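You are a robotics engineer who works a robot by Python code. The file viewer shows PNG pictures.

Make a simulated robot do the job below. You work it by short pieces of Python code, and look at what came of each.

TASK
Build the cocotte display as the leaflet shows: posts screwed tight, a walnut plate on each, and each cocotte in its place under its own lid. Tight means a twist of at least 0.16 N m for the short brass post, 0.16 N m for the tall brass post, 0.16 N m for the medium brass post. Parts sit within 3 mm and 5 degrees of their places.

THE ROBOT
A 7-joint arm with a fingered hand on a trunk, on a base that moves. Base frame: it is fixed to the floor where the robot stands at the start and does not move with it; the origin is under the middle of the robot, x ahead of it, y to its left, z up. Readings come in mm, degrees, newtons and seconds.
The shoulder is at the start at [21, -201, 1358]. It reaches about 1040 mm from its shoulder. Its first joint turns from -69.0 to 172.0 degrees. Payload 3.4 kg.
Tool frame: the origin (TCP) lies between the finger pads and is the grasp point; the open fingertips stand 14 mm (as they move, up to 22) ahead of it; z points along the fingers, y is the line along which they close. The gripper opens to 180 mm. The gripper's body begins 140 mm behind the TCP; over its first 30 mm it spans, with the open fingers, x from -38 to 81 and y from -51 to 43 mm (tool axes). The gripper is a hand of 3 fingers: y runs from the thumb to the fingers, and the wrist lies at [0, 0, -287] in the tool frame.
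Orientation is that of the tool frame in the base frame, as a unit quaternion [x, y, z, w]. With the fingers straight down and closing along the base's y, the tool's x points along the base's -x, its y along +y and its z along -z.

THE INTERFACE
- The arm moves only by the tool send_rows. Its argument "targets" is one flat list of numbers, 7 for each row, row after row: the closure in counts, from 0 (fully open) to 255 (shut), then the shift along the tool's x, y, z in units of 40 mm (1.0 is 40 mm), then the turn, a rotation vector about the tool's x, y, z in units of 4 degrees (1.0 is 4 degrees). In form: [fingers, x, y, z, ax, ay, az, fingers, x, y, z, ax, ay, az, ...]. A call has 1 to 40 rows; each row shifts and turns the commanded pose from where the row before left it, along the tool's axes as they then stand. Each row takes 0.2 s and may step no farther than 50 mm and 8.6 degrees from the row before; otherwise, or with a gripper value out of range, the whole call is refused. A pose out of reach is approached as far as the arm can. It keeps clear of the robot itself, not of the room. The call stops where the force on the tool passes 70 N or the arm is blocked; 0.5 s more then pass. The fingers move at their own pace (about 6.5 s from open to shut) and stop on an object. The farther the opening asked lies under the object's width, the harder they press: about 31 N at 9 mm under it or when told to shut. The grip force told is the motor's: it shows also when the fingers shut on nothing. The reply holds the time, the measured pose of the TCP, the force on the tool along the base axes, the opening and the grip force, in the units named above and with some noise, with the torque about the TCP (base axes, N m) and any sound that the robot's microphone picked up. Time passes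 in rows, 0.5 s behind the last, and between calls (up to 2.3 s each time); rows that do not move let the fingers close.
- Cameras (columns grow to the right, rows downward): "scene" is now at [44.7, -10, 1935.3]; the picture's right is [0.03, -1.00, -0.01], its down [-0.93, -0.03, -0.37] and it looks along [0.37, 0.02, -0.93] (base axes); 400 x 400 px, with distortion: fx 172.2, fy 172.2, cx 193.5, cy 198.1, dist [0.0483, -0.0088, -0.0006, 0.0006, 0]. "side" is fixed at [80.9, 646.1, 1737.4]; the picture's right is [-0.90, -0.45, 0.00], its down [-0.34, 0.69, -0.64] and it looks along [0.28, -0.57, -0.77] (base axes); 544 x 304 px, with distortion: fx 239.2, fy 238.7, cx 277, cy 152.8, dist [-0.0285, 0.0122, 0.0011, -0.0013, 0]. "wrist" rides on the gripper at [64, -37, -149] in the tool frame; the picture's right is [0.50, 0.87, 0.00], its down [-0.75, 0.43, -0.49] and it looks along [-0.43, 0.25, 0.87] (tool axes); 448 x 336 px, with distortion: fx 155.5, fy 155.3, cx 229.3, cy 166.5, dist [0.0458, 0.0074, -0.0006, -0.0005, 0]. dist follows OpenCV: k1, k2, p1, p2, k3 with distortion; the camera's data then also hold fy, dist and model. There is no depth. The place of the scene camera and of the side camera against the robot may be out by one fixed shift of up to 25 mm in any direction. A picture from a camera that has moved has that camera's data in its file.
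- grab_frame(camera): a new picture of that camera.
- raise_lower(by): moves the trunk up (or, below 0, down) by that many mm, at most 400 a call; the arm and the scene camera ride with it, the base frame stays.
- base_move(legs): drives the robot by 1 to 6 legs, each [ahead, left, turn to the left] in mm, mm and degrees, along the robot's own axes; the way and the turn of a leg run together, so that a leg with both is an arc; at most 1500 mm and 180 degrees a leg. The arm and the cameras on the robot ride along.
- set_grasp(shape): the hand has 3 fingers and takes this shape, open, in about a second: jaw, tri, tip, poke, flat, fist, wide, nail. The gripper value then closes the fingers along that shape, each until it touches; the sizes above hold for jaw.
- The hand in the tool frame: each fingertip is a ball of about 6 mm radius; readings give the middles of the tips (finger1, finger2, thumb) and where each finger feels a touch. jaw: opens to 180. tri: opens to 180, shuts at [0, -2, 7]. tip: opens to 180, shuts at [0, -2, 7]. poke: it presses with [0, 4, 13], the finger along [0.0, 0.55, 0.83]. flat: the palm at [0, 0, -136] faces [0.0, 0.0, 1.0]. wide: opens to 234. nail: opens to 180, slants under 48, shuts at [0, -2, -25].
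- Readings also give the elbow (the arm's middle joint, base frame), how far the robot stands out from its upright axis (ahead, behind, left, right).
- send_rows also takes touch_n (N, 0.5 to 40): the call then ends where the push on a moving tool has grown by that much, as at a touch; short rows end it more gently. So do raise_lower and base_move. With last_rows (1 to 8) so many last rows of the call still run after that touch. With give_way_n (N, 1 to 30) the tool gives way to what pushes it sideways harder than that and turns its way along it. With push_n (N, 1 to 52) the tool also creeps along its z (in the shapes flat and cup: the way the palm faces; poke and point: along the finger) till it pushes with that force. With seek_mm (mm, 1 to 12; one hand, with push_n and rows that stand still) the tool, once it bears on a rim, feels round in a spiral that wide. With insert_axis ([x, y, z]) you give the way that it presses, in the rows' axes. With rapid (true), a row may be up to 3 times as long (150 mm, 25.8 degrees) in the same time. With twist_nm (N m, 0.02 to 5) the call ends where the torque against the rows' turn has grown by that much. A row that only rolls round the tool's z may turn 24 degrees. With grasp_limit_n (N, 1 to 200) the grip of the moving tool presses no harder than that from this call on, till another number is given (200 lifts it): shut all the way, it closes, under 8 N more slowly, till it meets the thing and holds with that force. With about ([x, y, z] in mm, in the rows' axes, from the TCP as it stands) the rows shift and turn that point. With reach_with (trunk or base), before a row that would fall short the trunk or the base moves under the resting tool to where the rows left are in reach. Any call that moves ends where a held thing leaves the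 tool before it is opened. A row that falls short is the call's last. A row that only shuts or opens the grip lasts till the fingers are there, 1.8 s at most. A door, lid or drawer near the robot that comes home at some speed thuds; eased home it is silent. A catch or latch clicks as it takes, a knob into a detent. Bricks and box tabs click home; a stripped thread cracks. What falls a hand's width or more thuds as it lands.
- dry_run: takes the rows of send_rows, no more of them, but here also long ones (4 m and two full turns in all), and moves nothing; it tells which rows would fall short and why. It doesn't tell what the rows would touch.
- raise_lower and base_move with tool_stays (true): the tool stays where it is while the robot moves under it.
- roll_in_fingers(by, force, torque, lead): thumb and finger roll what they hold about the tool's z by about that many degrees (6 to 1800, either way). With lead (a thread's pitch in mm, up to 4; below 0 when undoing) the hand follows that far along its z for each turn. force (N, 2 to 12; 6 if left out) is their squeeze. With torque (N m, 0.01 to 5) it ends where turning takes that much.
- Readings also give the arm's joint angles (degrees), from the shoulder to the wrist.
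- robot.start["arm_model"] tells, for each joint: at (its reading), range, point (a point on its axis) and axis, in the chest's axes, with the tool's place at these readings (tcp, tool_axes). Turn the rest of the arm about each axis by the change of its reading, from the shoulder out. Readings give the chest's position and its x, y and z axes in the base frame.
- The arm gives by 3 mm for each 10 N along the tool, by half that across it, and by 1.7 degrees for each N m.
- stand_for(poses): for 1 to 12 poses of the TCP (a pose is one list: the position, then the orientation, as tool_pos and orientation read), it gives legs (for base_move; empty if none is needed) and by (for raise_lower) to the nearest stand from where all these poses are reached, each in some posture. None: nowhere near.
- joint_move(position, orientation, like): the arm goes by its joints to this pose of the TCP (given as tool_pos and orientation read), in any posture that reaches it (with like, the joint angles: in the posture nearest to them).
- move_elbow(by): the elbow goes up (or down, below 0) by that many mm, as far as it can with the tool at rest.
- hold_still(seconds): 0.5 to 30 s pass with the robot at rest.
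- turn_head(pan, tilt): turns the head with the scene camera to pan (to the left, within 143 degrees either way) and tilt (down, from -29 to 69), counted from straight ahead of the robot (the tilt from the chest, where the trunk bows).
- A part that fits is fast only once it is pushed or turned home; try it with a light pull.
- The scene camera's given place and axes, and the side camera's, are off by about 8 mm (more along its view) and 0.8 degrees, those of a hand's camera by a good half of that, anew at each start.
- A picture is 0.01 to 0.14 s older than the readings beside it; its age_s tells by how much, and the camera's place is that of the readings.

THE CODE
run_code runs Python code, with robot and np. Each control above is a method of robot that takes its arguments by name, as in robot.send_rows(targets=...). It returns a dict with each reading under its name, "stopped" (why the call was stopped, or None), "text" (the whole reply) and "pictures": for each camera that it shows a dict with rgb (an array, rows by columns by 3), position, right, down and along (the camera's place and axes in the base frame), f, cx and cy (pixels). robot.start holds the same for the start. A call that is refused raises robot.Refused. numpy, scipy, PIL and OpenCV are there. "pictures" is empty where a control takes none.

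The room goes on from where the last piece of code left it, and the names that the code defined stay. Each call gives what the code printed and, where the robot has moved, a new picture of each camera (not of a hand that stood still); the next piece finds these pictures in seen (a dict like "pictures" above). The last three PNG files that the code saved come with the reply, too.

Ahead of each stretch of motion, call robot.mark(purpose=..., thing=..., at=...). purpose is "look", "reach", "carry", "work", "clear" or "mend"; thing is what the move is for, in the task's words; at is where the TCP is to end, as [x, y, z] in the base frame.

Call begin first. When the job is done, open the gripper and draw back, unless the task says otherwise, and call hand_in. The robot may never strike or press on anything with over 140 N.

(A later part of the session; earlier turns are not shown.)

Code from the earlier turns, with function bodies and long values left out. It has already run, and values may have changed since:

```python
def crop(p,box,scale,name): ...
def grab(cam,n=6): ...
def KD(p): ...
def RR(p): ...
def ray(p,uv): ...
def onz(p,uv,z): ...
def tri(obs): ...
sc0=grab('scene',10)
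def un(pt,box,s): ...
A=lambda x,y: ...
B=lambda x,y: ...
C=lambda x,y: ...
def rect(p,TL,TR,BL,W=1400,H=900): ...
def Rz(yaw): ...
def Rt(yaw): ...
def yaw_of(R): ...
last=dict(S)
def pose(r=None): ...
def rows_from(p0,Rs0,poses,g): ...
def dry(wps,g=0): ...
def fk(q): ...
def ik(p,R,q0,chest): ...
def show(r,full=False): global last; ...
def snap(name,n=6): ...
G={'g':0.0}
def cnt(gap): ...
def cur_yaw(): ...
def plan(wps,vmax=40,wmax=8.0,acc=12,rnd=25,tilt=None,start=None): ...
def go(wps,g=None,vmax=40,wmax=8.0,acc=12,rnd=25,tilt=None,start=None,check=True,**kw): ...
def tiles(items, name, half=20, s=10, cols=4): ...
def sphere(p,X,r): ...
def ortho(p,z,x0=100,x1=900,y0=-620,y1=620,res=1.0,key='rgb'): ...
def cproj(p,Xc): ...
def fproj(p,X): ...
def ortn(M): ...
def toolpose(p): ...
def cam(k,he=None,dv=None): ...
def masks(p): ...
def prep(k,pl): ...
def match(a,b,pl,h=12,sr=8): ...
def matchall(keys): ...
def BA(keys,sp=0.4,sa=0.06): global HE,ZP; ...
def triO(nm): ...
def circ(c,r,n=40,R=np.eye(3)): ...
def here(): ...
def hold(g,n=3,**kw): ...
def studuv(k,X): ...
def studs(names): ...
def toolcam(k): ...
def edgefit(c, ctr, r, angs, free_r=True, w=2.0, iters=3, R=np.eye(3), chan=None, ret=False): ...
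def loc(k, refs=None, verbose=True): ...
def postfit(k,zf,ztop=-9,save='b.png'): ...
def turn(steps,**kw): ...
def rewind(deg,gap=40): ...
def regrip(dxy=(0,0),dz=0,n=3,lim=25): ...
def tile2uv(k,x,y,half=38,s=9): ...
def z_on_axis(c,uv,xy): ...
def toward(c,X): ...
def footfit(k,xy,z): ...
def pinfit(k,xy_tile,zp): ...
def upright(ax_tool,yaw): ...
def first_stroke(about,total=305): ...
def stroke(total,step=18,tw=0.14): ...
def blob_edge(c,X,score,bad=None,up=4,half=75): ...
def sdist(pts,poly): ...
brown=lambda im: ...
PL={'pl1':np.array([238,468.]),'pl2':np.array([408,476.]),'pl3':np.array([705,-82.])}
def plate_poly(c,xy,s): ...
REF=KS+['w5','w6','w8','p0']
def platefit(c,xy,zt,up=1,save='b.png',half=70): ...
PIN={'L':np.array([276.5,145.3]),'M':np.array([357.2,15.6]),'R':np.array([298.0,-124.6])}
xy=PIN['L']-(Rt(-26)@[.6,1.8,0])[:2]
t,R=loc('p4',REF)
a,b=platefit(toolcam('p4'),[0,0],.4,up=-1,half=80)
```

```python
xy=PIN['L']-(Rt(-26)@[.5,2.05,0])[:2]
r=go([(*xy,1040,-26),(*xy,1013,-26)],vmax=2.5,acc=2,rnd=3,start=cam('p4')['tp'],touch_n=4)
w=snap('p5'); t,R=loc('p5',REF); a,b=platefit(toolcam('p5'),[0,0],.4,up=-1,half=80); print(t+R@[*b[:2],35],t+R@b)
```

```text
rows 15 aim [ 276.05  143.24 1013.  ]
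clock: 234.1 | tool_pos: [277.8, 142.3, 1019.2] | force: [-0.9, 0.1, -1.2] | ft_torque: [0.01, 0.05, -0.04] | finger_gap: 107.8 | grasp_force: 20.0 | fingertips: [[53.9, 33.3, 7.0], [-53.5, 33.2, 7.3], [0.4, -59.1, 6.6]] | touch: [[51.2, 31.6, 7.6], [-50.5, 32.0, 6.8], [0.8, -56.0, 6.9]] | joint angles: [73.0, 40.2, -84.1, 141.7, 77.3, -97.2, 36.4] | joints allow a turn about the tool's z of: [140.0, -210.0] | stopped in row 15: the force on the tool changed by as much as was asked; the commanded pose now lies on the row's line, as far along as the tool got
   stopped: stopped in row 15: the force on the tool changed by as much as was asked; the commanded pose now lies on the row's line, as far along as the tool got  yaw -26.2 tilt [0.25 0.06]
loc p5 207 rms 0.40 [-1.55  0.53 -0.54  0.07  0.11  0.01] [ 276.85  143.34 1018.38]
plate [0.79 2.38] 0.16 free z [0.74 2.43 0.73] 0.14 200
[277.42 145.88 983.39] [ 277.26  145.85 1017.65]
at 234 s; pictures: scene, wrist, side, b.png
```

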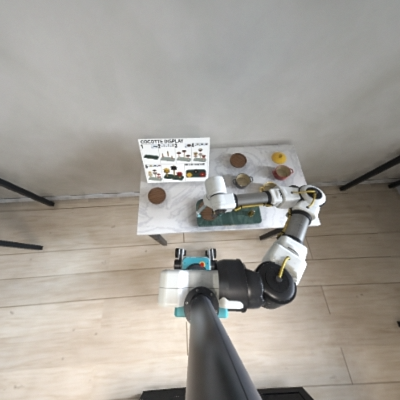

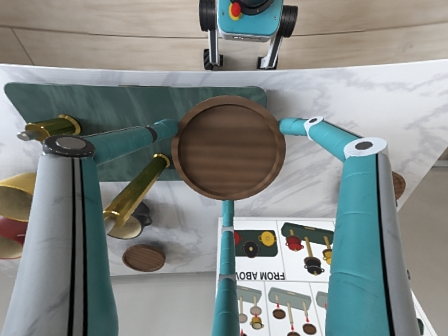

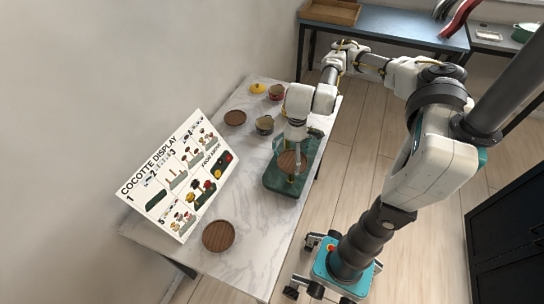

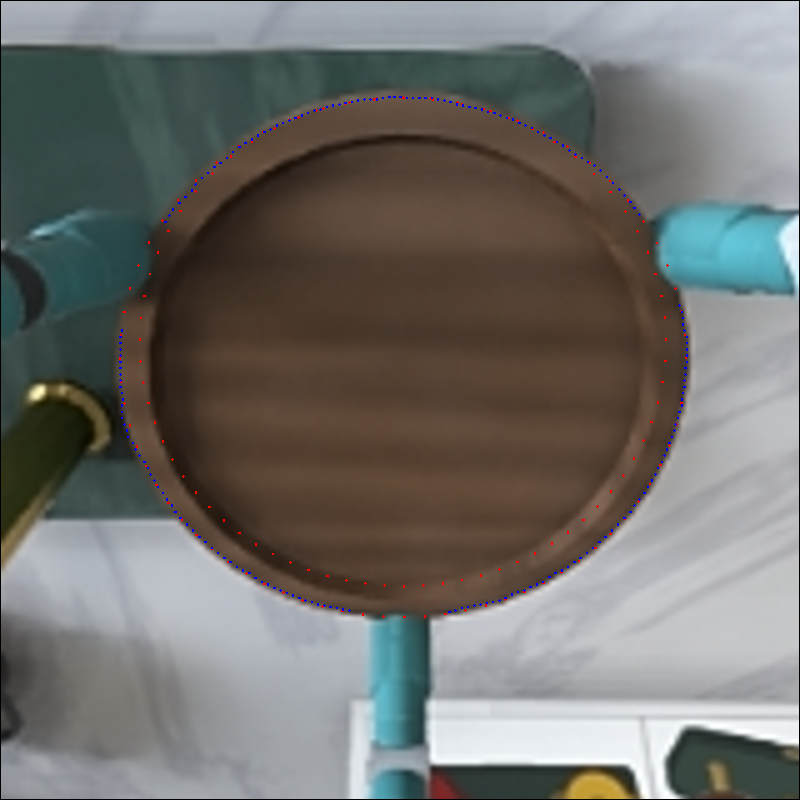

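```python
robot.mark(purpose='work',thing='walnut plate',at=[276.5,143.3,1017])
r=hold(G['g'],7,push_n=10)
w=snap('p6'); t,R=loc('p6',REF); a,b=platefit(toolcam('p6'),[0,0],.4,up=-1,half=80); print(t+R@[*b[:2],35],t+R@b)
```

```text
clock: 235.7 | tool_pos: [278.0, 141.2, 1017.1] | force: [-2.0, -0.4, 8.5] | mean force: [-1.87, -0.65, 7.04] | ft_torque: [-0.05, 0.04, 0.01] | finger_gap: 107.4 | grasp_force: 19.2 | fingertips: [[53.9, 33.3, 7.0], [-53.5, 33.2, 7.3], [0.4, -59.1, 6.6]] | touch: [[51.2, 31.3, 6.8], [-51.4, 30.6, 7.7], [0.2, -55.9, 6.1]] | joint angles: [72.8, 40.3, -84.1, 141.5, 77.1, -97.0, 36.1] | joints allow a turn about the tool's z of: [140.0, -210.0]
   stopped: None  yaw -26.2 tilt [0.28 0.17]
loc p6 200 rms 0.34 [-1.57  0.15 -0.14  0.01  0.04  0.01] [ 277.06  143.26 1017.37]
plate [0.65 2.44] 0.19 free z [ 0.71  2.36 -0.04] 0.16 201
[277.64 145.82 982.38] [ 277.46  145.7  1017.42]
at 236 s; pictures: scene, wrist, side, b.png
```

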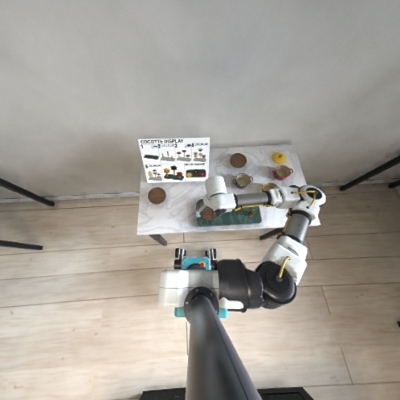

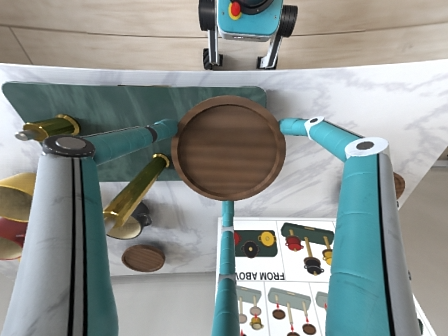

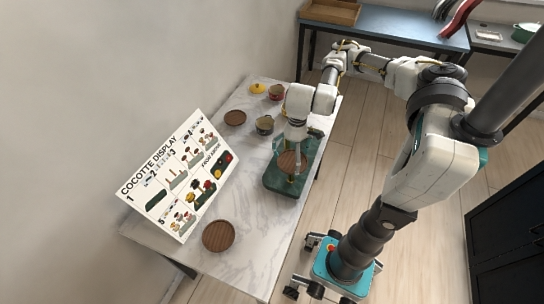

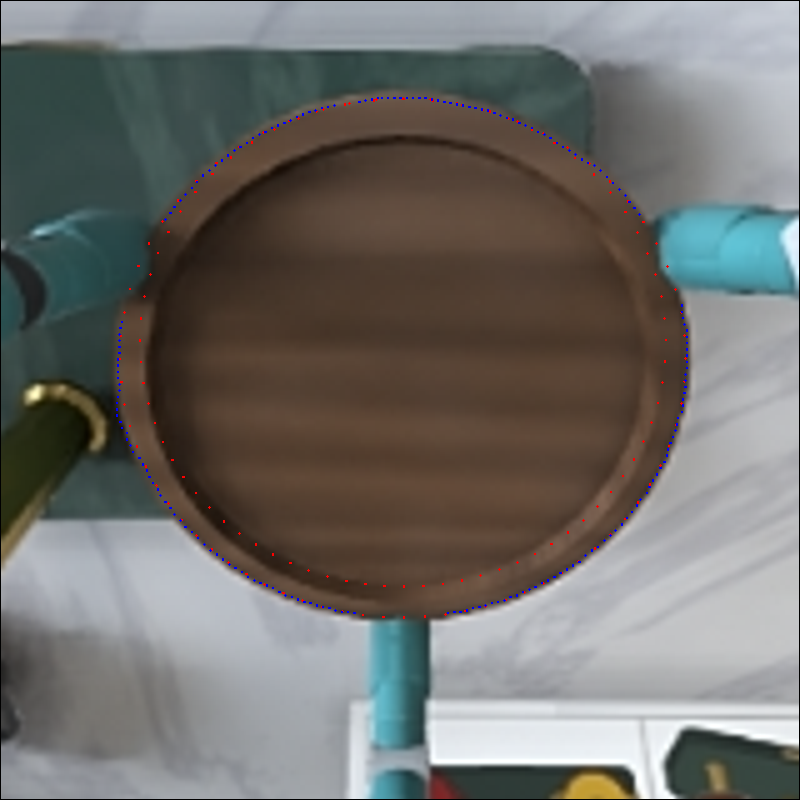

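```python
def zrows(steps,still=0,**kw):
    rows=[]
    for s in list(steps)+[0]*still: rows+=[G['g'],0,0,s/40,0,0,0]
    return show(robot.send_rows(targets=rows,**kw))
r=zrows([-2,-2,-1.3],still=3)
w=snap('p7'); t,R=loc('p7',REF); a,b=platefit(toolcam('p7'),[0,0],.4,up=-1,half=80); print(t+R@b)
```

```text
clock: 237.0 | tool_pos: [278.2, 142.0, 1017.8] | force: [-0.6, 0.3, -1.9] | mean force: [-0.89, 0.07, -1.73] | ft_torque: [-0.01, -0.01, -0.03] | finger_gap: 107.5 | grasp_force: 19.6 | fingertips: [[52.9, 33.0, 7.3], [-53.5, 33.2, 7.3], [0.4, -59.1, 6.6]] | touch: [[51.3, 32.2, 7.3], [-50.9, 31.7, 6.4], [0.3, -55.5, 6.9]] | joint angles: [72.9, 40.3, -84.0, 141.7, 77.4, -97.2, 36.3] | joints allow a turn about the tool's z of: [140.0, -210.0]
   stopped: None  yaw -26.2 tilt [0.16 0.2 ]
loc p7 210 rms 0.44 [-1.94  1.29 -0.35  0.08  0.07  0.11] [ 276.87  142.55 1018.45]
plate [0.66 2.52] 0.17 free z [0.62 2.58 0.73] 0.15 200
[ 277.45  145.14 1017.73]
at 237 s; pictures: scene, wrist, side, b.png
```

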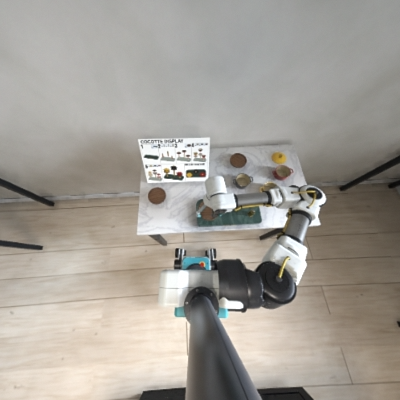

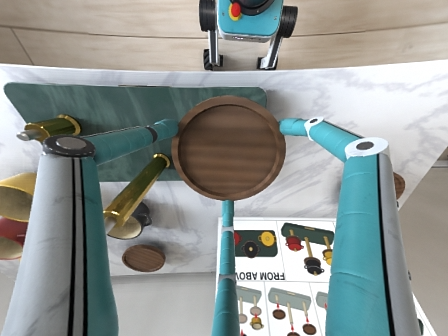

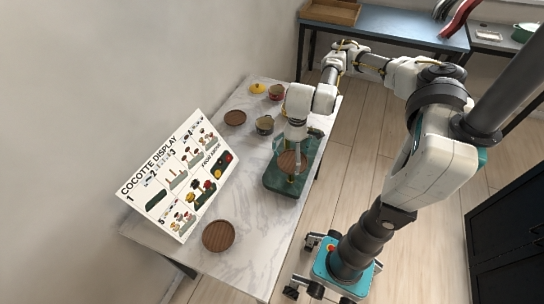

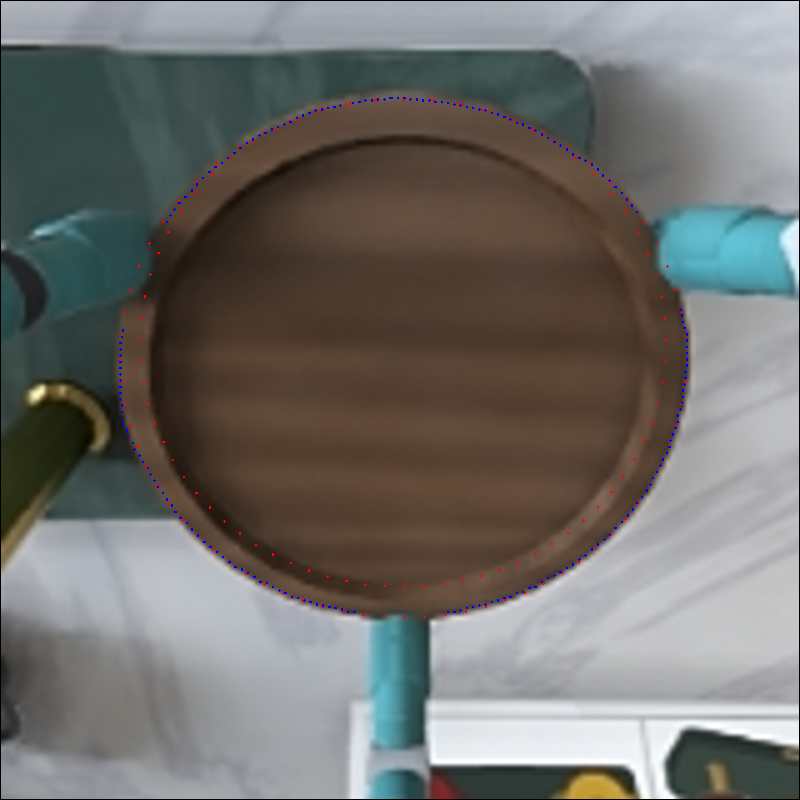

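```python
r=zrows([-1,-1],still=3)
w=snap('p8'); t,R=loc('p8',REF); a,b=platefit(toolcam('p8'),[0,0],.4,up=-1,half=80); print(t+R@b)
```

```text
clock: 238.1 | tool_pos: [278.5, 141.7, 1021.4] | force: [-1.5, 0.8, -3.2] | mean force: [-2.11, 0.82, -3.26] | ft_torque: [0.02, 0.03, 0.02] | finger_gap: 107.5 | grasp_force: 20.1 | fingertips: [[54.8, 33.0, 7.6], [-53.5, 33.2, 7.3], [0.4, -59.1, 6.6]] | touch: [[50.5, 31.3, 6.9], [-51.1, 30.6, 6.7], [-0.1, -56.2, 7.1]] | joint angles: [73.1, 40.3, -83.7, 141.7, 77.8, -97.2, 36.2] | joints allow a turn about the tool's z of: [140.0, -210.0]
   stopped: None  yaw -26.1 tilt [0. 0.]
loc p8 219 rms 0.35 [-0.58  0.77  0.01  0.03 -0.1   0.11] [ 277.03  143.12 1020.49]
plate [0.81 2.47] 0.18 free z [0.75 2.54 0.81] 0.15 198
[ 277.47  145.73 1019.69]
at 238 s; pictures: scene, wrist, side, b.png
```

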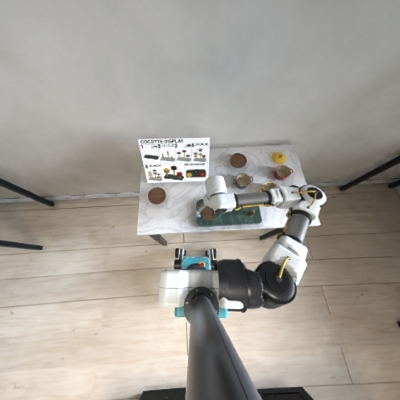

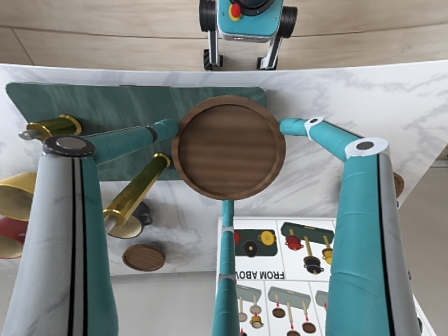

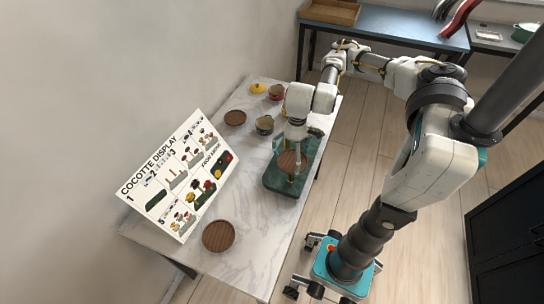

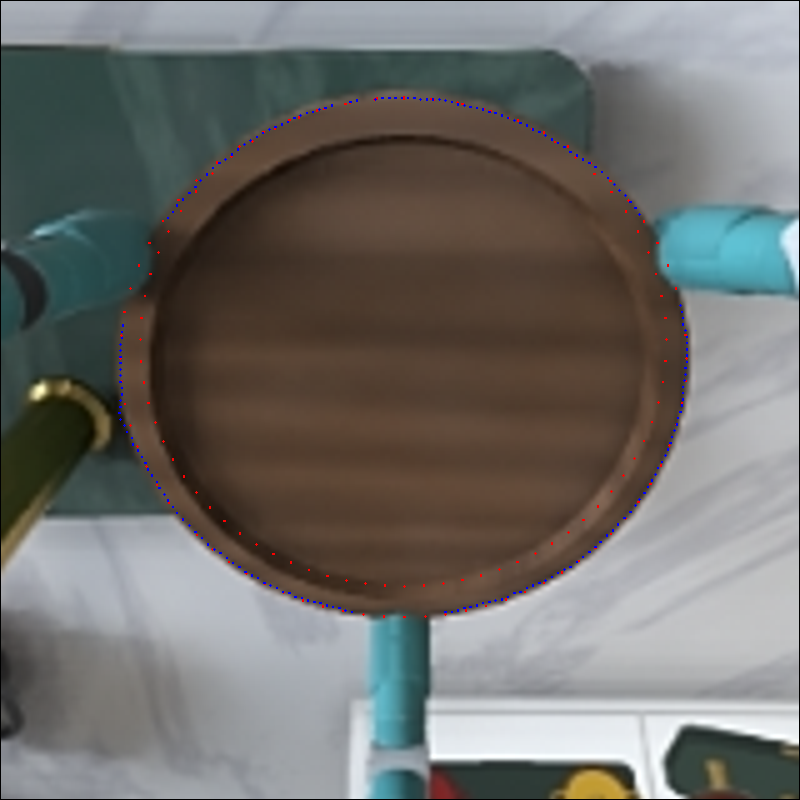

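```python
t,R=here(); d=R.T@np.array([-0.5,0.1,-1.5])/40; g=G['g']
r=show(robot.send_rows(targets=[g,*map(float,d),0,0,0]+[g,0,0,1.5/40,0,0,0]+[g,0,0,0,0,0,0]*9,push_n=18,grasp_limit_n=30))
w=snap('p9'); t,R=loc('p9',REF); a,b=platefit(toolcam('p9'),[0,0],.4,up=-1,half=80); print(t+R@b)
```

```text
clock: 240.5 | tool_pos: [278.1, 141.3, 986.6] | force: [-0.2, 0.2, -0.8] | mean force: [-0.2, -1.75, -2.96] | ft_torque: [-0.05, -0.01, -0.02] | finger_gap: 99.6 | grasp_force: 0.0 | fingertips: [[49.6, 27.3, 6.5], [-47.9, 28.4, 6.9], [0.1, -57.1, 7.0]] | joint angles: [69.6, 40.2, -86.9, 140.4, 71.6, -95.6, 35.2] | joints allow a turn about the tool's z of: [140.0, -210.0] | stopped in row 10: the held thing left the tool; the commanded pose is now the measured one
   stopped: stopped in row 10: the held thing left the tool; the commanded pose is now the measured one  yaw -26.1 tilt [0.14 0.09]
loc p9 205 rms 0.43 [-0.77  1.93 -0.67  0.09  0.02  0.14] [277.35 143.84 986.58]
plate [-1.32  2.49] 15.33 free z [  1.29   1.83 -31.28] 0.13 250
[ 276.85  145.98 1017.86]
at 240 s; pictures: scene, wrist, side, b.png
```

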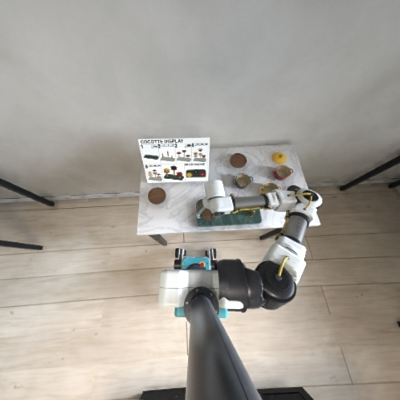

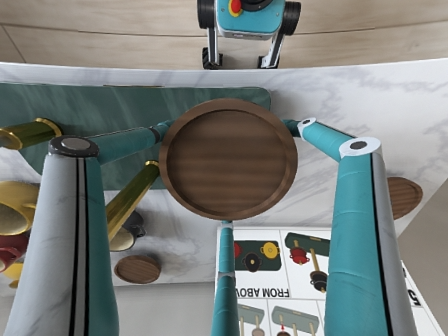

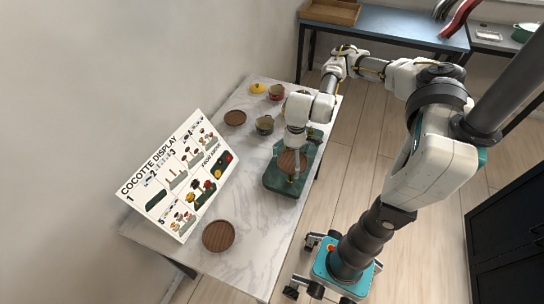

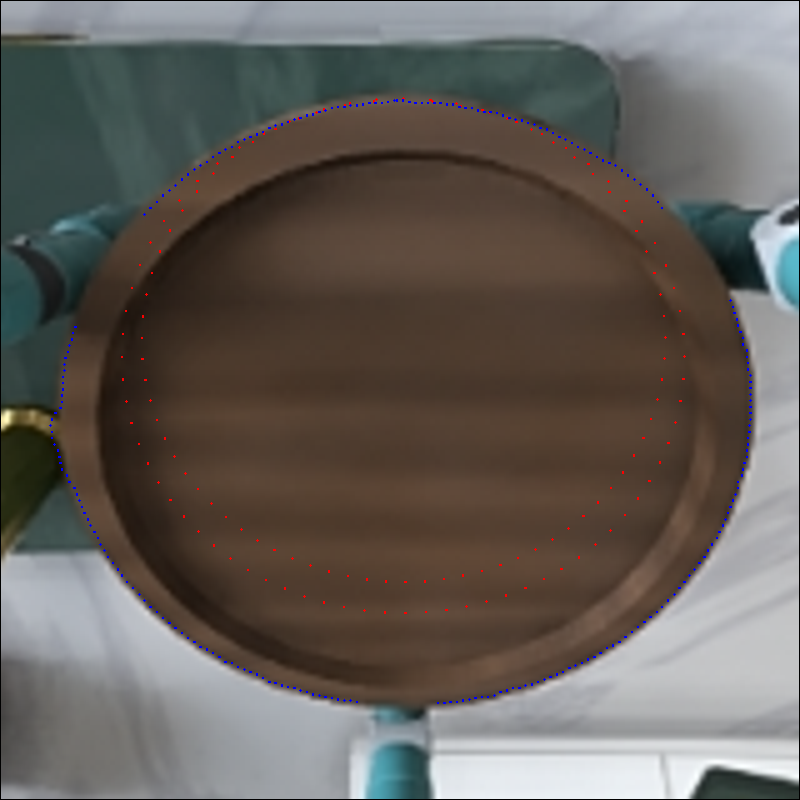

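```python
robot.mark(purpose='clear',thing='walnut plate',at=[277,144,1050])
r=hold(cnt(142),2,grasp_limit_n=20)
assert r['finger_gap']>138
robot.mark(purpose='reach',thing='second walnut plate',at=[413.1,476,885])
t,R=cam('p9')['tp']
r=go([(t[0],t[1]+1,1048,-24),(300,205,1066,-14),(395,450,990,22),(413.1,476,925,30)],vmax=36,acc=10,rnd=22,start=(t,R))
print(last['elbow'])
REF+=['p1','p4']
w=snap('q1'); loc('q1',REF); xy,_=platefit(cam('q1'),PL['pl2'],883.9)
```

```text
clock: 242.2 | tool_pos: [278.0, 141.8, 986.7] | force: [-0.3, -0.8, -0.8] | mean force: [-0.03, -0.06, 0.0] | ft_torque: [0.03, 0.01, 0.02] | finger_gap: 141.4 | grasp_force: 0.0 | fingertips: [[67.1, 37.8, 8.0], [-66.1, 38.6, 7.2], [-0.6, -76.9, 7.4]] | joint angles: [69.6, 40.1, -86.9, 140.3, 71.7, -95.6, 35.2] | joints allow a turn about the tool's z of: [140.0, -210.0]
   stopped: None  yaw -26.1 tilt [0.14 0.09]
rows 17 aim [413.1 476.  925. ]
clock: 246.5 | tool_pos: [416.1, 476.9, 924.3] | force: [-0.3, -0.4, 0.4] | ft_torque: [0.01, 0.02, 0.03] | finger_gap: 141.4 | grasp_force: 0.0 | fingertips: [[67.1, 37.8, 8.0], [-66.1, 38.6, 7.2], [-0.6, -76.9, 7.4]] | joint angles: [73.7, -14.5, -94.1, 69.7, 74.7, -84.9, -34.3] | joints allow a turn about the tool's z of: [220.0, -130.0]
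   stopped: None  yaw 29.8 tilt [ 0.06 -0.22]
[288.2, 134.7, 1251.7]
loc q1 51 rms 0.72 [-1.82  2.58  0.27  0.06  0.05 -0.07] [413.47 478.94 924.43]
plate [412.95 475.78] 0.14 free z [412.9  475.74 884.37] 0.14 209
at 247 s; pictures: scene, wrist, side, b.png
```

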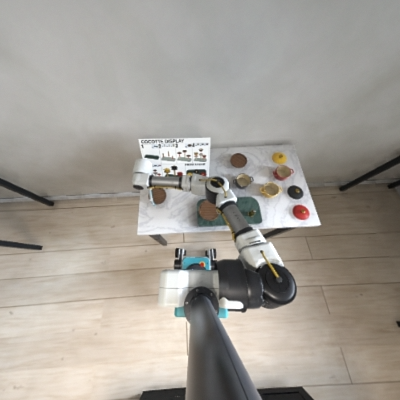

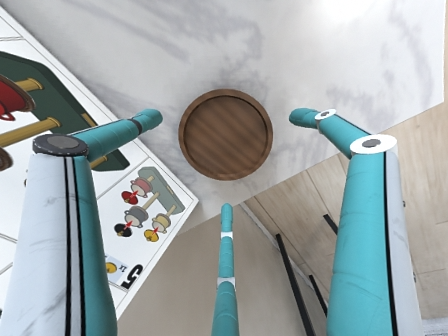

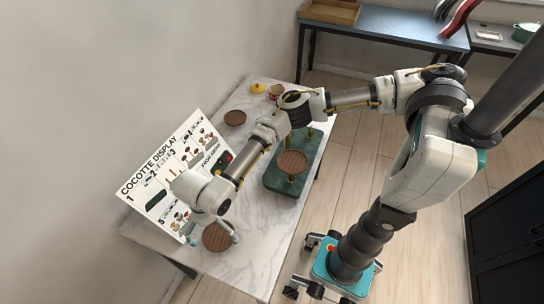

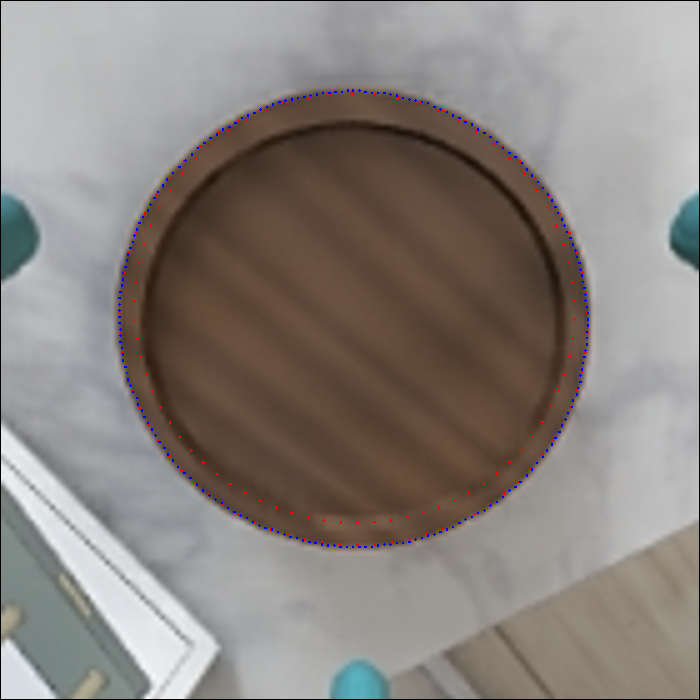

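```python
r=go([(*xy,885.7,30)],g=cnt(130),vmax=15,acc=7,start=cam('q1')['tp'])
w=snap('q2'); t,R=loc('q2',REF+['q1']); a,b=platefit(toolcam('q2'),[0,0],1,up=-1,half=80)
assert np.hypot(*b[:2])<2.5 and -0.5<b[2]<3.2
r=hold(cnt(100),4,grasp_limit_n=20)
assert 104<r['finger_gap']<116
w=snap('q3'); a,b=platefit(toolcam('q3'),[0,0],1,up=-1,half=80)
robot.mark(purpose='carry',thing='second walnut plate',at=[298,-124.6,969])
xy=PIN['R']-(Rt(-23)@[*b[:2],0])[:2]
r=go([(t[0],t[1],935,30),(385,330,1065,16),(355,170,1122,3),(345,-40,1122,-14),(xy[0]+4,xy[1]+4,1085,-23),(*xy,1030,-23),(*xy,999,-23)],vmax=36,acc=9,rnd=30,start=(t,R))
w=snap('q4'); t,R=loc('q4',REF); a,b=platefit(toolcam('q4'),[0,0],1,up=-1,half=80); print(t+R@[*b[:2],35])
```

```text
rows 5 aim [412.95 475.78 885.7 ]
clock: 248.0 | tool_pos: [415.0, 472.4, 886.4] | force: [-1.3, 0.3, 0.6] | ft_torque: [-0.01, -0.03, 0.01] | finger_gap: 129.5 | grasp_force: 0.1 | fingertips: [[60.6, 35.2, 7.2], [-61.7, 35.3, 7.1], [0.3, -69.6, 6.3]] | joint angles: [70.5, -14.7, -96.2, 67.3, 72.4, -82.1, -35.5] | joints allow a turn about the tool's z of: [220.0, -130.0]
   stopped: None  yaw 29.8 tilt [ 0.06 -0.22]
loc q2 51 rms 0.81 [-1.97  2.46  0.02  0.02  0.02 -0.09] [412.87 475.08 886.15]
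plate [-0.03  0.46] 0.2 free z [-0.13  0.47  1.46] 0.15 234
clock: 249.5 | tool_pos: [414.9, 472.2, 886.0] | force: [0.1, -0.3, 0.6] | mean force: [0.16, -0.35, -0.29] | ft_torque: [-0.01, -0.01, -0.01] | finger_gap: 108.3 | grasp_force: 19.5 | fingertips: [[53.6, 31.8, 7.6], [-54.0, 31.5, 6.9], [0.9, -60.4, 7.0]] | touch: [[51.3, 29.5, 7.0], [-52.5, 30.3, 6.1], [-0.2, -57.2, 6.8]] | joint angles: [70.5, -14.7, -96.2, 67.3, 72.4, -82.1, -35.5] | joints allow a turn about the tool's z of: [220.0, -130.0]
   stopped: None  yaw 29.8 tilt [-0.05 -0.25]
plate [-0.32  1.63] 0.26 free z [-0.18  1.61  0.18] 0.18 204
rows 27 aim [ 297.2  -126.01  999.  ]
clock: 256.3 | tool_pos: [302.3, -128.9, 998.7] | force: [0.1, -0.1, -1.4] | ft_torque: [0.02, -0.01, -0.02] | finger_gap: 108.3 | grasp_force: 20.0 | fingertips: [[53.6, 31.8, 7.6], [-54.0, 31.5, 6.9], [0.9, -60.4, 7.0]] | touch: [[50.4, 29.7, 7.1], [-52.2, 31.2, 7.8], [-0.1, -56.8, 7.0]] | joint angles: [69.8, 80.6, -83.2, 138.0, 77.6, -83.7, -9.2] | joints allow a turn about the tool's z of: [180.0, -160.0]
   stopped: None  yaw -22.7 tilt [0.02 0.11]
loc q4 291 rms 0.27 [-1.22 -0.83  0.09  0.02 -0.02  0.03] [ 301.06 -128.46  997.73]
plate [-0.56  1.5 ] 0.24 free z [-0.5   1.39  0.35] 0.22 197
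[ 302.11 -127.32  962.74]
at 256 s; pictures: scene, wrist, side, b.png
```

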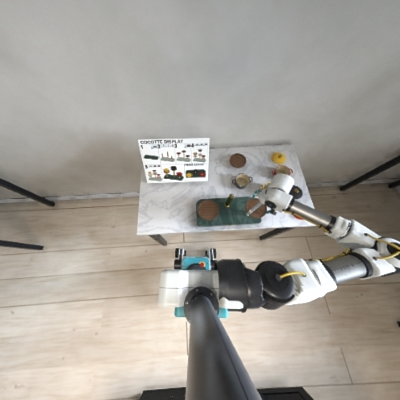

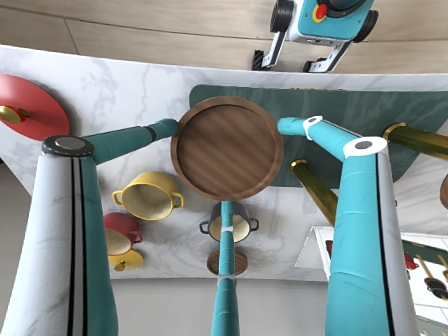

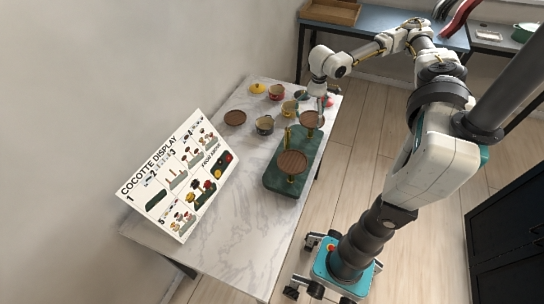

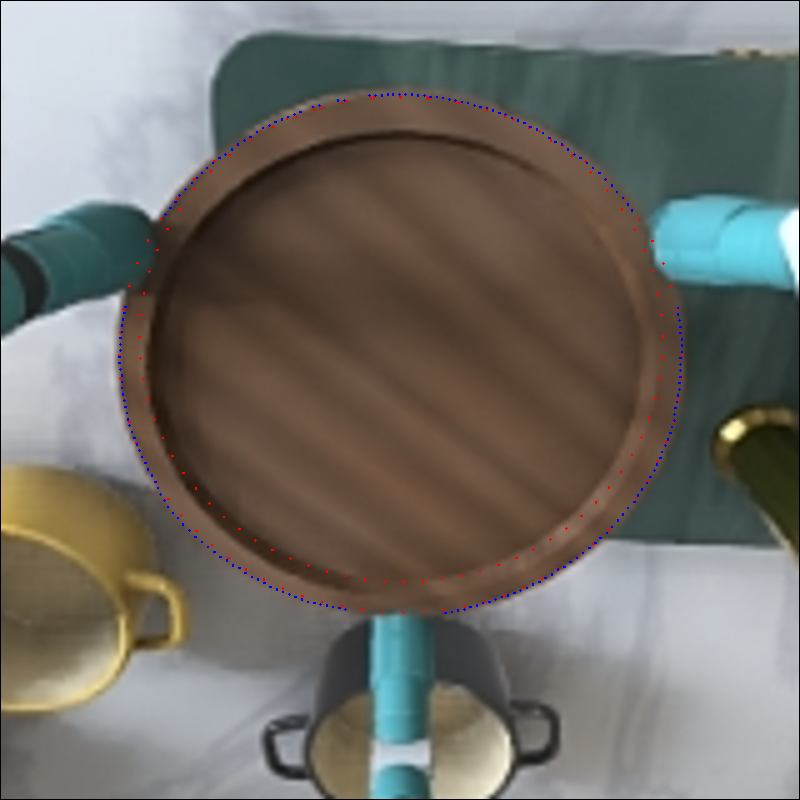

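```python
xy=PIN['R']-(Rt(-23)@[-.4,1.5,0])[:2]
r=go([(*xy,992,-23),(*xy,963,-23)],vmax=2.5,acc=2,rnd=3,start=cam('q4')['tp'],touch_n=4)
w=snap('q5'); t,R=loc('q5',REF); a,b=platefit(toolcam('q5'),[0,0],.4,up=-1,half=80); print(t+R@b)
assert (t+R@b)[2]<970
robot.mark(purpose='work',thing='second walnut plate',at=[*map(float,xy),967])
r=zrows([1.5,1.5,1],still=2)
w=snap('q6'); t,R=loc('q6',REF); a,b=platefit(toolcam('q6'),[0,0],.4,up=-1,half=80); print(t+R@b)
```

```text
rows 16 aim [ 297.05 -125.82  963.  ]
clock: 260.1 | tool_pos: [298.4, -126.9, 969.0] | force: [0.3, 0.3, -1.3] | ft_torque: [0.02, 0.03, 0.02] | finger_gap: 108.0 | grasp_force: 20.0 | fingertips: [[53.6, 31.8, 7.6], [-54.0, 31.5, 6.9], [0.9, -60.4, 7.0]] | touch: [[51.3, 29.8, 6.2], [-52.0, 31.2, 7.6], [0.8, -57.4, 6.7]] | joint angles: [66.3, 79.8, -85.2, 137.2, 73.1, -80.6, -8.5] | joints allow a turn about the tool's z of: [180.0, -160.0] | stopped in row 16: the force on the tool changed by as much as was asked; the commanded pose now lies on the row's line, as far along as the tool got
   stopped: stopped in row 16: the force on the tool changed by as much as was asked; the commanded pose now lies on the row's line, as far along as the tool got  yaw -22.8 tilt [ 0.11 -0.02]
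loc q5 273 rms 0.28 [ 0.27 -0.06 -0.69 -0.01  0.06  0.04] [ 297.24 -126.19  967.81]
plate [-0.46  1.53] 0.15 free z [-0.5   1.56  0.58] 0.13 194
[ 298.3  -124.95  967.23]
clock: 261.2 | tool_pos: [297.7, -126.0, 968.8] | force: [0.6, 0.0, 7.7] | mean force: [0.66, 0.85, 6.75] | ft_torque: [-0.01, 0.08, 0.0] | finger_gap: 107.9 | grasp_force: 20.1 | fingertips: [[53.6, 31.8, 7.6], [-54.0, 31.5, 6.9], [0.9, -60.4, 7.0]] | touch: [[49.6, 30.0, 7.4], [-51.8, 31.2, 7.0], [-0.1, -57.3, 7.1]] | joint angles: [66.1, 79.8, -85.2, 137.1, 72.8, -80.5, -8.5] | joints allow a turn about the tool's z of: [180.0, -160.0]
   stopped: None  yaw -22.8 tilt [ 0.11 -0.02]
loc q6 275 rms 0.26 [-1.02 -0.75  0.21 -0.06 -0.02 -0.02] [ 297.4  -126.09  966.99]
plate [-0.72  1.6 ] 0.18 free z [-0.63  1.55 -0.04] 0.15 193
[ 298.59 -124.9   967.04]
at 261 s; pictures: scene, wrist, side, b.png
```

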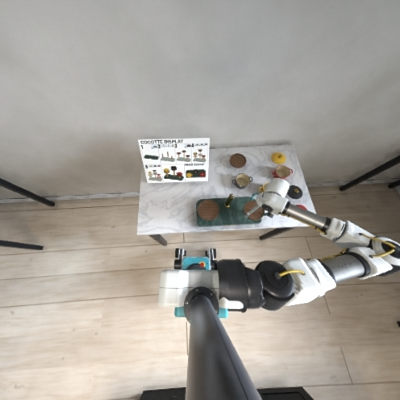

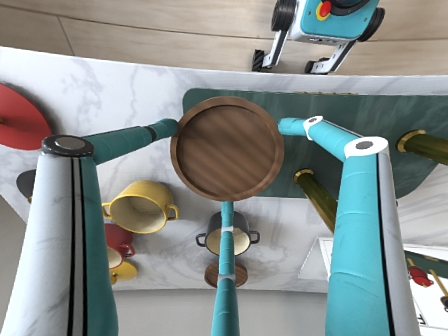

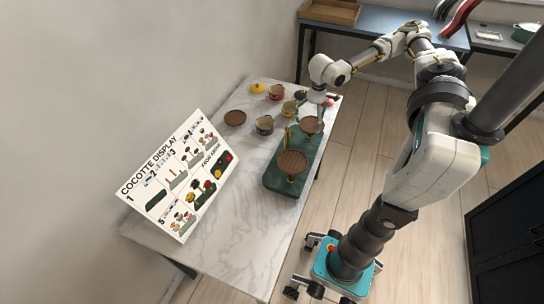

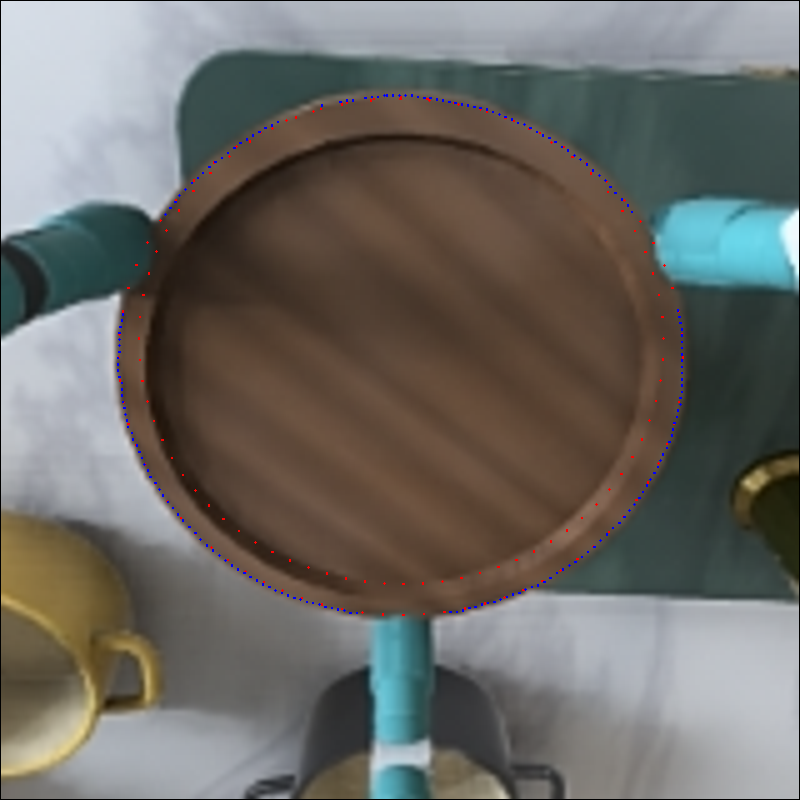

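```python
print('table leg FR',onz(sc0,un((910,640),(90,140),6),0),'FL',onz(sc0,un((338,678),(90,140),6),0),'bench leg',onz(sc0,(324,195),0))
T2={'pl3':(698,-79,885),'yl':(728,-368,885),'rl':(332,-452,885),'rl2':(332,-452,1000),'R':(298,-125,990),'R2':(298,-125,1090),'L':(277,146,1040),'L2':(277,146,1150),'M':(357,16,1190)}
def margin(bx,by,hd,dz,verbose=False):
    worst=99
    for k,v in T2.items():
        p=Rz(-hd)@(np.array(v,float)-[bx,by,0]); q,e=ik(p,Rt(-hd),np.array([80,40,-90,100,80,-85,-20.]),np.array([3,-8,1357+dz]))
        m=min(q[1]+23,(144-q[3])*2,(q[3]-25)/1.5)-e; worst=min(worst,m)
        if verbose: print(k,np.round(q),round(e,1),np.round(Rz(hd)@(fk(q)[2][3]+[3,-8,1357+dz])+[bx,by,0]))
    return worst
res=[]
for hd in(0,15):
  for sx in(0,15,30):
    for sy in(-330,-360,-390):
        b=np.array([sx,sy,0])-Rz(hd)@[21,-200,0]; res.append((round(margin(b[0],b[1],hd,-110),1),hd,sx,sy,round(b[0]),round(b[1])))
for x in sorted(res,reverse=True)[:10]: print(x)
x=sorted(res,reverse=True)[0]; margin(x[4],x[5],x[1],-110,True); print(last['robot x, y, heading'],last['trunk travel left (down, up)'])
```

```text
table leg FR [[ 281.22 -504.51    0.  ]] FL [[180.96 517.51   0.  ]] bench leg [[  912.89 -1514.05     0.  ]]
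(np.float64(-0.0), 15, 0, -330, -72, -142)
(np.float64(-0.6), 0, 0, -330, -21, -130)
(np.float64(-3.7), 15, 0, -360, -72, -172)
(np.float64(-4.9), 15, 15, -330, -57, -142)
(np.float64(-6.5), 0, 0, -360, -21, -160)
(np.float64(-10.1), 0, 15, -330, -6, -130)
(np.float64(-12.0), 15, 15, -360, -57, -172)
(np.float64(-12.1), 15, 0, -390, -72, -202)
(np.float64(-12.1), 0, 0, -390, -21, -190)
(np.float64(-14.7), 15, 30, -330, -42, -142)
pl3 [ 85.   9. -95.  39.  92. -83. -45.] 0.0 [ 379. -258. 1216.]
yl [ 85.  36. -95.  48.  92. -82. -63.] 0.0 [ 370. -440. 1221.]
rl [ 65.  98. -84. 143.  78. -76. -29.] 0.0 [  82. -707. 1264.]
rl2 [ 25. 113. -27. 144. 102. -73. -33.] 0.0 [  64. -685. 1385.]
R [ 109.   43. -103.  143.   98.  -79.   23.] 0.0 [ 342. -485. 1340.]
R2 [ 126.   42. -101.  138.  118.  -80.   16.] 0.0 [ 305. -490. 1425.]
L [110.   1. -95. 105. 108. -81.  26.] 0.0 [ 346. -213. 1376.]
L2 [121.   1. -91.  98. 121. -86.  20.] 0.0 [ 313. -220. 1447.]
M [127.  20. -95. 105. 125. -88.   8.] 0.0 [ 317. -349. 1470.]
[-83.0, 203.0, 0.2] [-470.0, 73.0]
at 261 s; pictures: none, as the robot has not moved
```

```python
res=[]
for hd in(0,):
 for dz in(-60,-120):
  for sx in(-25,-15,-5):
    for sy in(-310,-330,-350):
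        b=np.array([sx,sy,0])-Rz(hd)@[21,-200,0]; res.append((round(float(margin(b[0],b[1],hd,dz)),1),hd,sx,sy,round(b[0]),round(b[1]),dz))
for x in sorted(res,reverse=True)[:10]: print(x)
x=sorted(res,reverse=True)[0]; margin(x[4],x[5],x[1],x[6],True)
```

```text
(3.4, 0, -15, -310, -36, -110, -120)
(1.8, 0, -5, -330, -26, -130, -120)
(0.5, 0, -5, -310, -26, -110, -120)
(-0.5, 0, -5, -310, -26, -110, -60)
(-3.6, 0, -5, -350, -26, -150, -120)
(-4.3, 0, -5, -330, -26, -130, -60)
(-5.6, 0, -15, -330, -36, -130, -120)
(-6.5, 0, -15, -310, -36, -110, -60)
(-7.8, 0, -25, -310, -46, -110, -120)
(-9.3, 0, -5, -350, -26, -150, -60)
pl3 [ 85.  -8. -93.  30.  90. -85. -51.] 0.0 [ 361. -223. 1206.]
yl [ 86.  17. -95.  36.  93. -83. -71.] 0.0 [ 362. -391. 1211.]
rl [ 75.  84. -88. 140.  79. -83. -34.] 0.0 [  55. -690. 1224.]
rl2 [107.  85. -98. 140.  98. -94. -34.] 0.0 [  53. -690. 1257.]
R [ 112.   31. -102.  142.  102.  -75.   17.] 0.0 [ 308. -483. 1363.]
R2 [126.  32. -96. 137. 121. -77.  10.] 0.0 [ 265. -486. 1439.]
L [111.  -9. -90. 106. 109. -81.  25.] 0.0 [ 336. -215. 1372.]
L2 [123.  -8. -84.  99. 123. -85.  18.] 0.0 [ 297. -221. 1449.]
M [127.  10. -88. 105. 127. -88.   5.] 0.0 [ 294. -346. 1469.]
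at 261 s; pictures: none, as the robot has not moved
```

```python
robot.mark(purpose='clear',thing='second walnut plate',at=[297,-126,1005])
r=hold(cnt(140),1)
robot.mark(purpose='reach',thing='third walnut plate',at=[697.8,-79.3,886])
t,R=here()
r=go([(t[0],t[1],1000,-23),(345,-132,1035,-23),(490,-112,1048,-20)],vmax=34,acc=10,rnd=22,start=(t,R))
w=snap('r0'); loc('r0',REF); crop(w,(0,0,448,336),3,'a.png')
r=show(robot.base_move(legs=[[48,-313,0]],tool_stays=True),True)
```

```text
clock: 263.6 | tool_pos: [297.9, -126.3, 969.2] | force: [0.4, 0.5, 0.1] | mean force: [0.24, 0.38, -0.25] | ft_torque: [-0.03, 0.0, -0.01] | finger_gap: 140.9 | grasp_force: 0.0 | fingertips: [[66.7, 37.5, 7.4], [-66.7, 38.9, 7.4], [-0.4, -77.2, 8.3]] | joint angles: [66.1, 79.8, -85.0, 137.2, 73.0, -80.6, -8.5] | joints allow a turn about the tool's z of: [180.0, -160.0]
   stopped: None  yaw -22.8 tilt [ 0.11 -0.02]
rows 10 aim [ 490. -112. 1048.]
clock: 266.1 | tool_pos: [490.6, -112.8, 1045.2] | force: [-0.3, 0.1, 0.4] | ft_torque: [0.02, 0.01, 0.02] | finger_gap: 141.0 | grasp_force: 0.1 | fingertips: [[66.7, 37.5, 7.4], [-66.7, 38.9, 7.4], [-0.4, -77.2, 8.3]] | joint angles: [78.7, 56.6, -78.3, 104.2, 84.3, -93.9, -22.8] | joints allow a turn about the tool's z of: [190.0, -140.0]
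   stopped: None  yaw -20.1 tilt [-0.36 -0.05]
loc r0 401 rms 0.40 [-0.52  0.05 -1.18 -0.13 -0.01  0.14] [ 489.71 -112.02 1044.33]
clock: 273.0
tool_pos: [489.7, -114.6, 1044.0]
orientation: [0.177, 0.984, -0.001, -0.003]
force: [-0.9, 0.1, -0.2]
ft_torque: [0.01, 0.01, -0.03]
finger_gap: 141.0
grasp_force: 0.1
shape: jaw
fingertips: [[66.7, 37.5, 7.4], [-66.7, 38.9, 7.4], [-0.4, -77.2, 8.3]]
joint angles: [79.4, 25.7, -81.2, 109.0, 82.3, -97.2, 12.5]
elbow: [340.3, -446.3, 1296.5]
trunk travel left (down, up): [-463.0, 79.0]
robot x, y, heading: [-35.3, -107.3, 0.2]
stands out: [618.0, 286.0, 262.0, 411.0]
chest position: [-28.9, -111.7, 1356.8]
chest axes: [[1.0, 0.0016, -0.0065], [-0.0015, 1.0, 0.0032], [0.0065, -0.0032, 1.0]]
head pan, tilt: [2.0, 68.0]
   stopped: None  yaw -20.4 tilt [-0.36 -0.05]
at 273 s; pictures: scene, wrist, side, a.png
```

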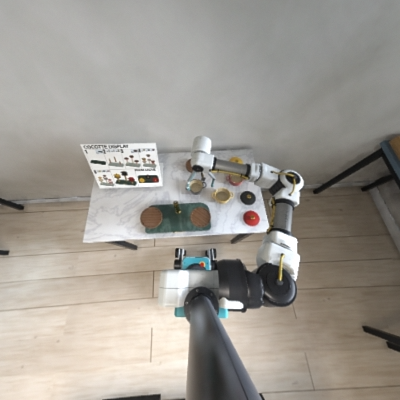

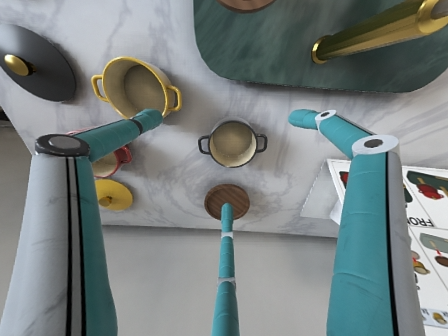

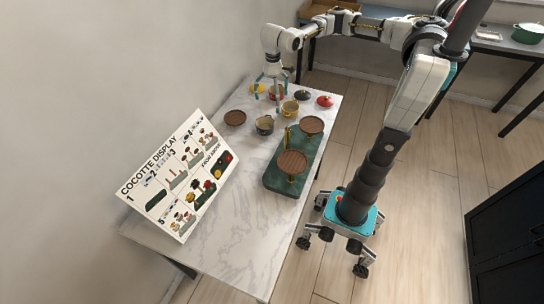

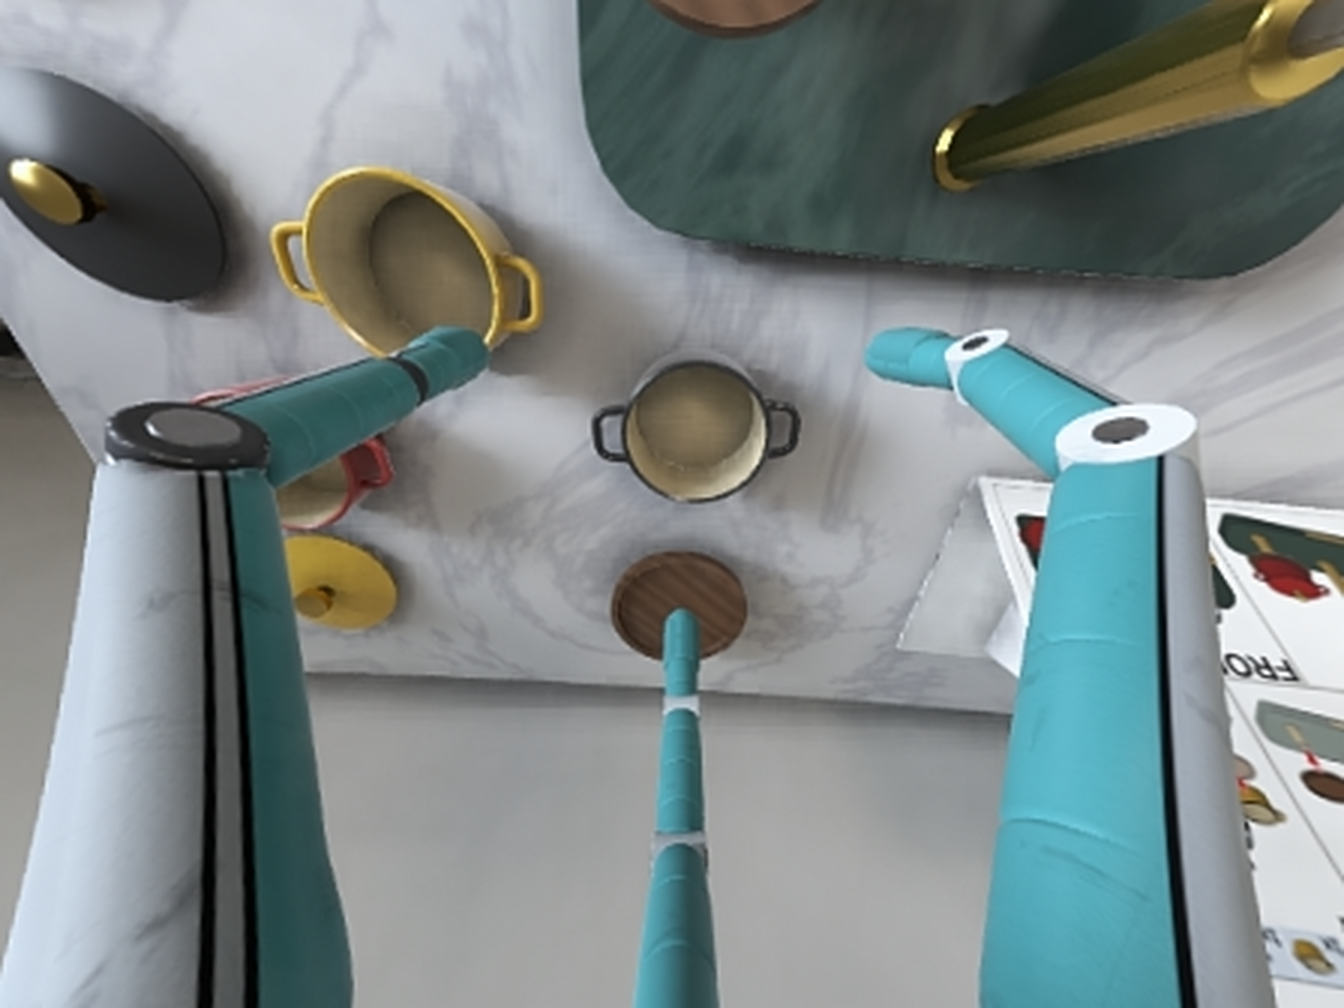

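```python
REF+=['r0','q4']
w=snap('r1'); t,R=loc('r1',REF)
r=go([(696,-79.3,1046,-10)],vmax=36,acc=10,start=(t,R))
w=snap('r2'); loc('r2',REF)
r=show(robot.raise_lower(by=-120))
w=snap('r3'); loc('r3',REF+['r2']); xy,_=platefit(cam('r3'),PL['pl3'],883.9)
```

```text
loc r1 664 rms 0.40 [ 1.51  0.02  0.02  0.02 -0.04  0.07] [ 489.82 -113.99 1044.42]
rows 10 aim [ 696.   -79.3 1046. ]
clock: 276.4 | tool_pos: [695.0, -80.6, 1045.6] | force: [0.2, 0.3, -0.7] | ft_torque: [-0.03, 0.01, 0.01] | finger_gap: 141.0 | grasp_force: 0.0 | fingertips: [[66.7, 37.5, 7.4], [-66.7, 38.9, 7.4], [-0.4, -77.2, 8.3]] | joint angles: [85.2, -3.0, -81.7, 41.9, 80.0, -92.0, -35.5] | joints allow a turn about the tool's z of: [210.0, -130.0]
   stopped: None  yaw -9.9 tilt [-0.01 -0.11]
loc r2 365 rms 0.41 [-0.56  0.66  0.7   0.08  0.03 -0.02] [ 696.33  -78.97 1046.34]
clock: 278.5 | tool_pos: [695.7, -80.0, 927.2] | force: [-0.3, -0.1, 0.0] | ft_torque: [0.0, 0.0, 0.01] | finger_gap: 141.0 | grasp_force: 0.0 | fingertips: [[66.7, 37.5, 7.4], [-66.7, 38.9, 7.4], [-0.4, -77.2, 8.3]] | joint angles: [76.8, -5.6, -54.3, 46.3, 51.8, -103.6, -37.9]
   stopped: None  yaw -9.9 tilt [ 0.11 -0.01]
loc r3 283 rms 0.57 [ 1.5  -0.37 -0.42 -0.02 -0.03 -0.07] [696.16 -78.9  925.59]
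plate [698.66 -79.56] 0.13 free z [698.7  -79.55 883.7 ] 0.13 203
at 279 s; pictures: scene, wrist, side, b.png
```

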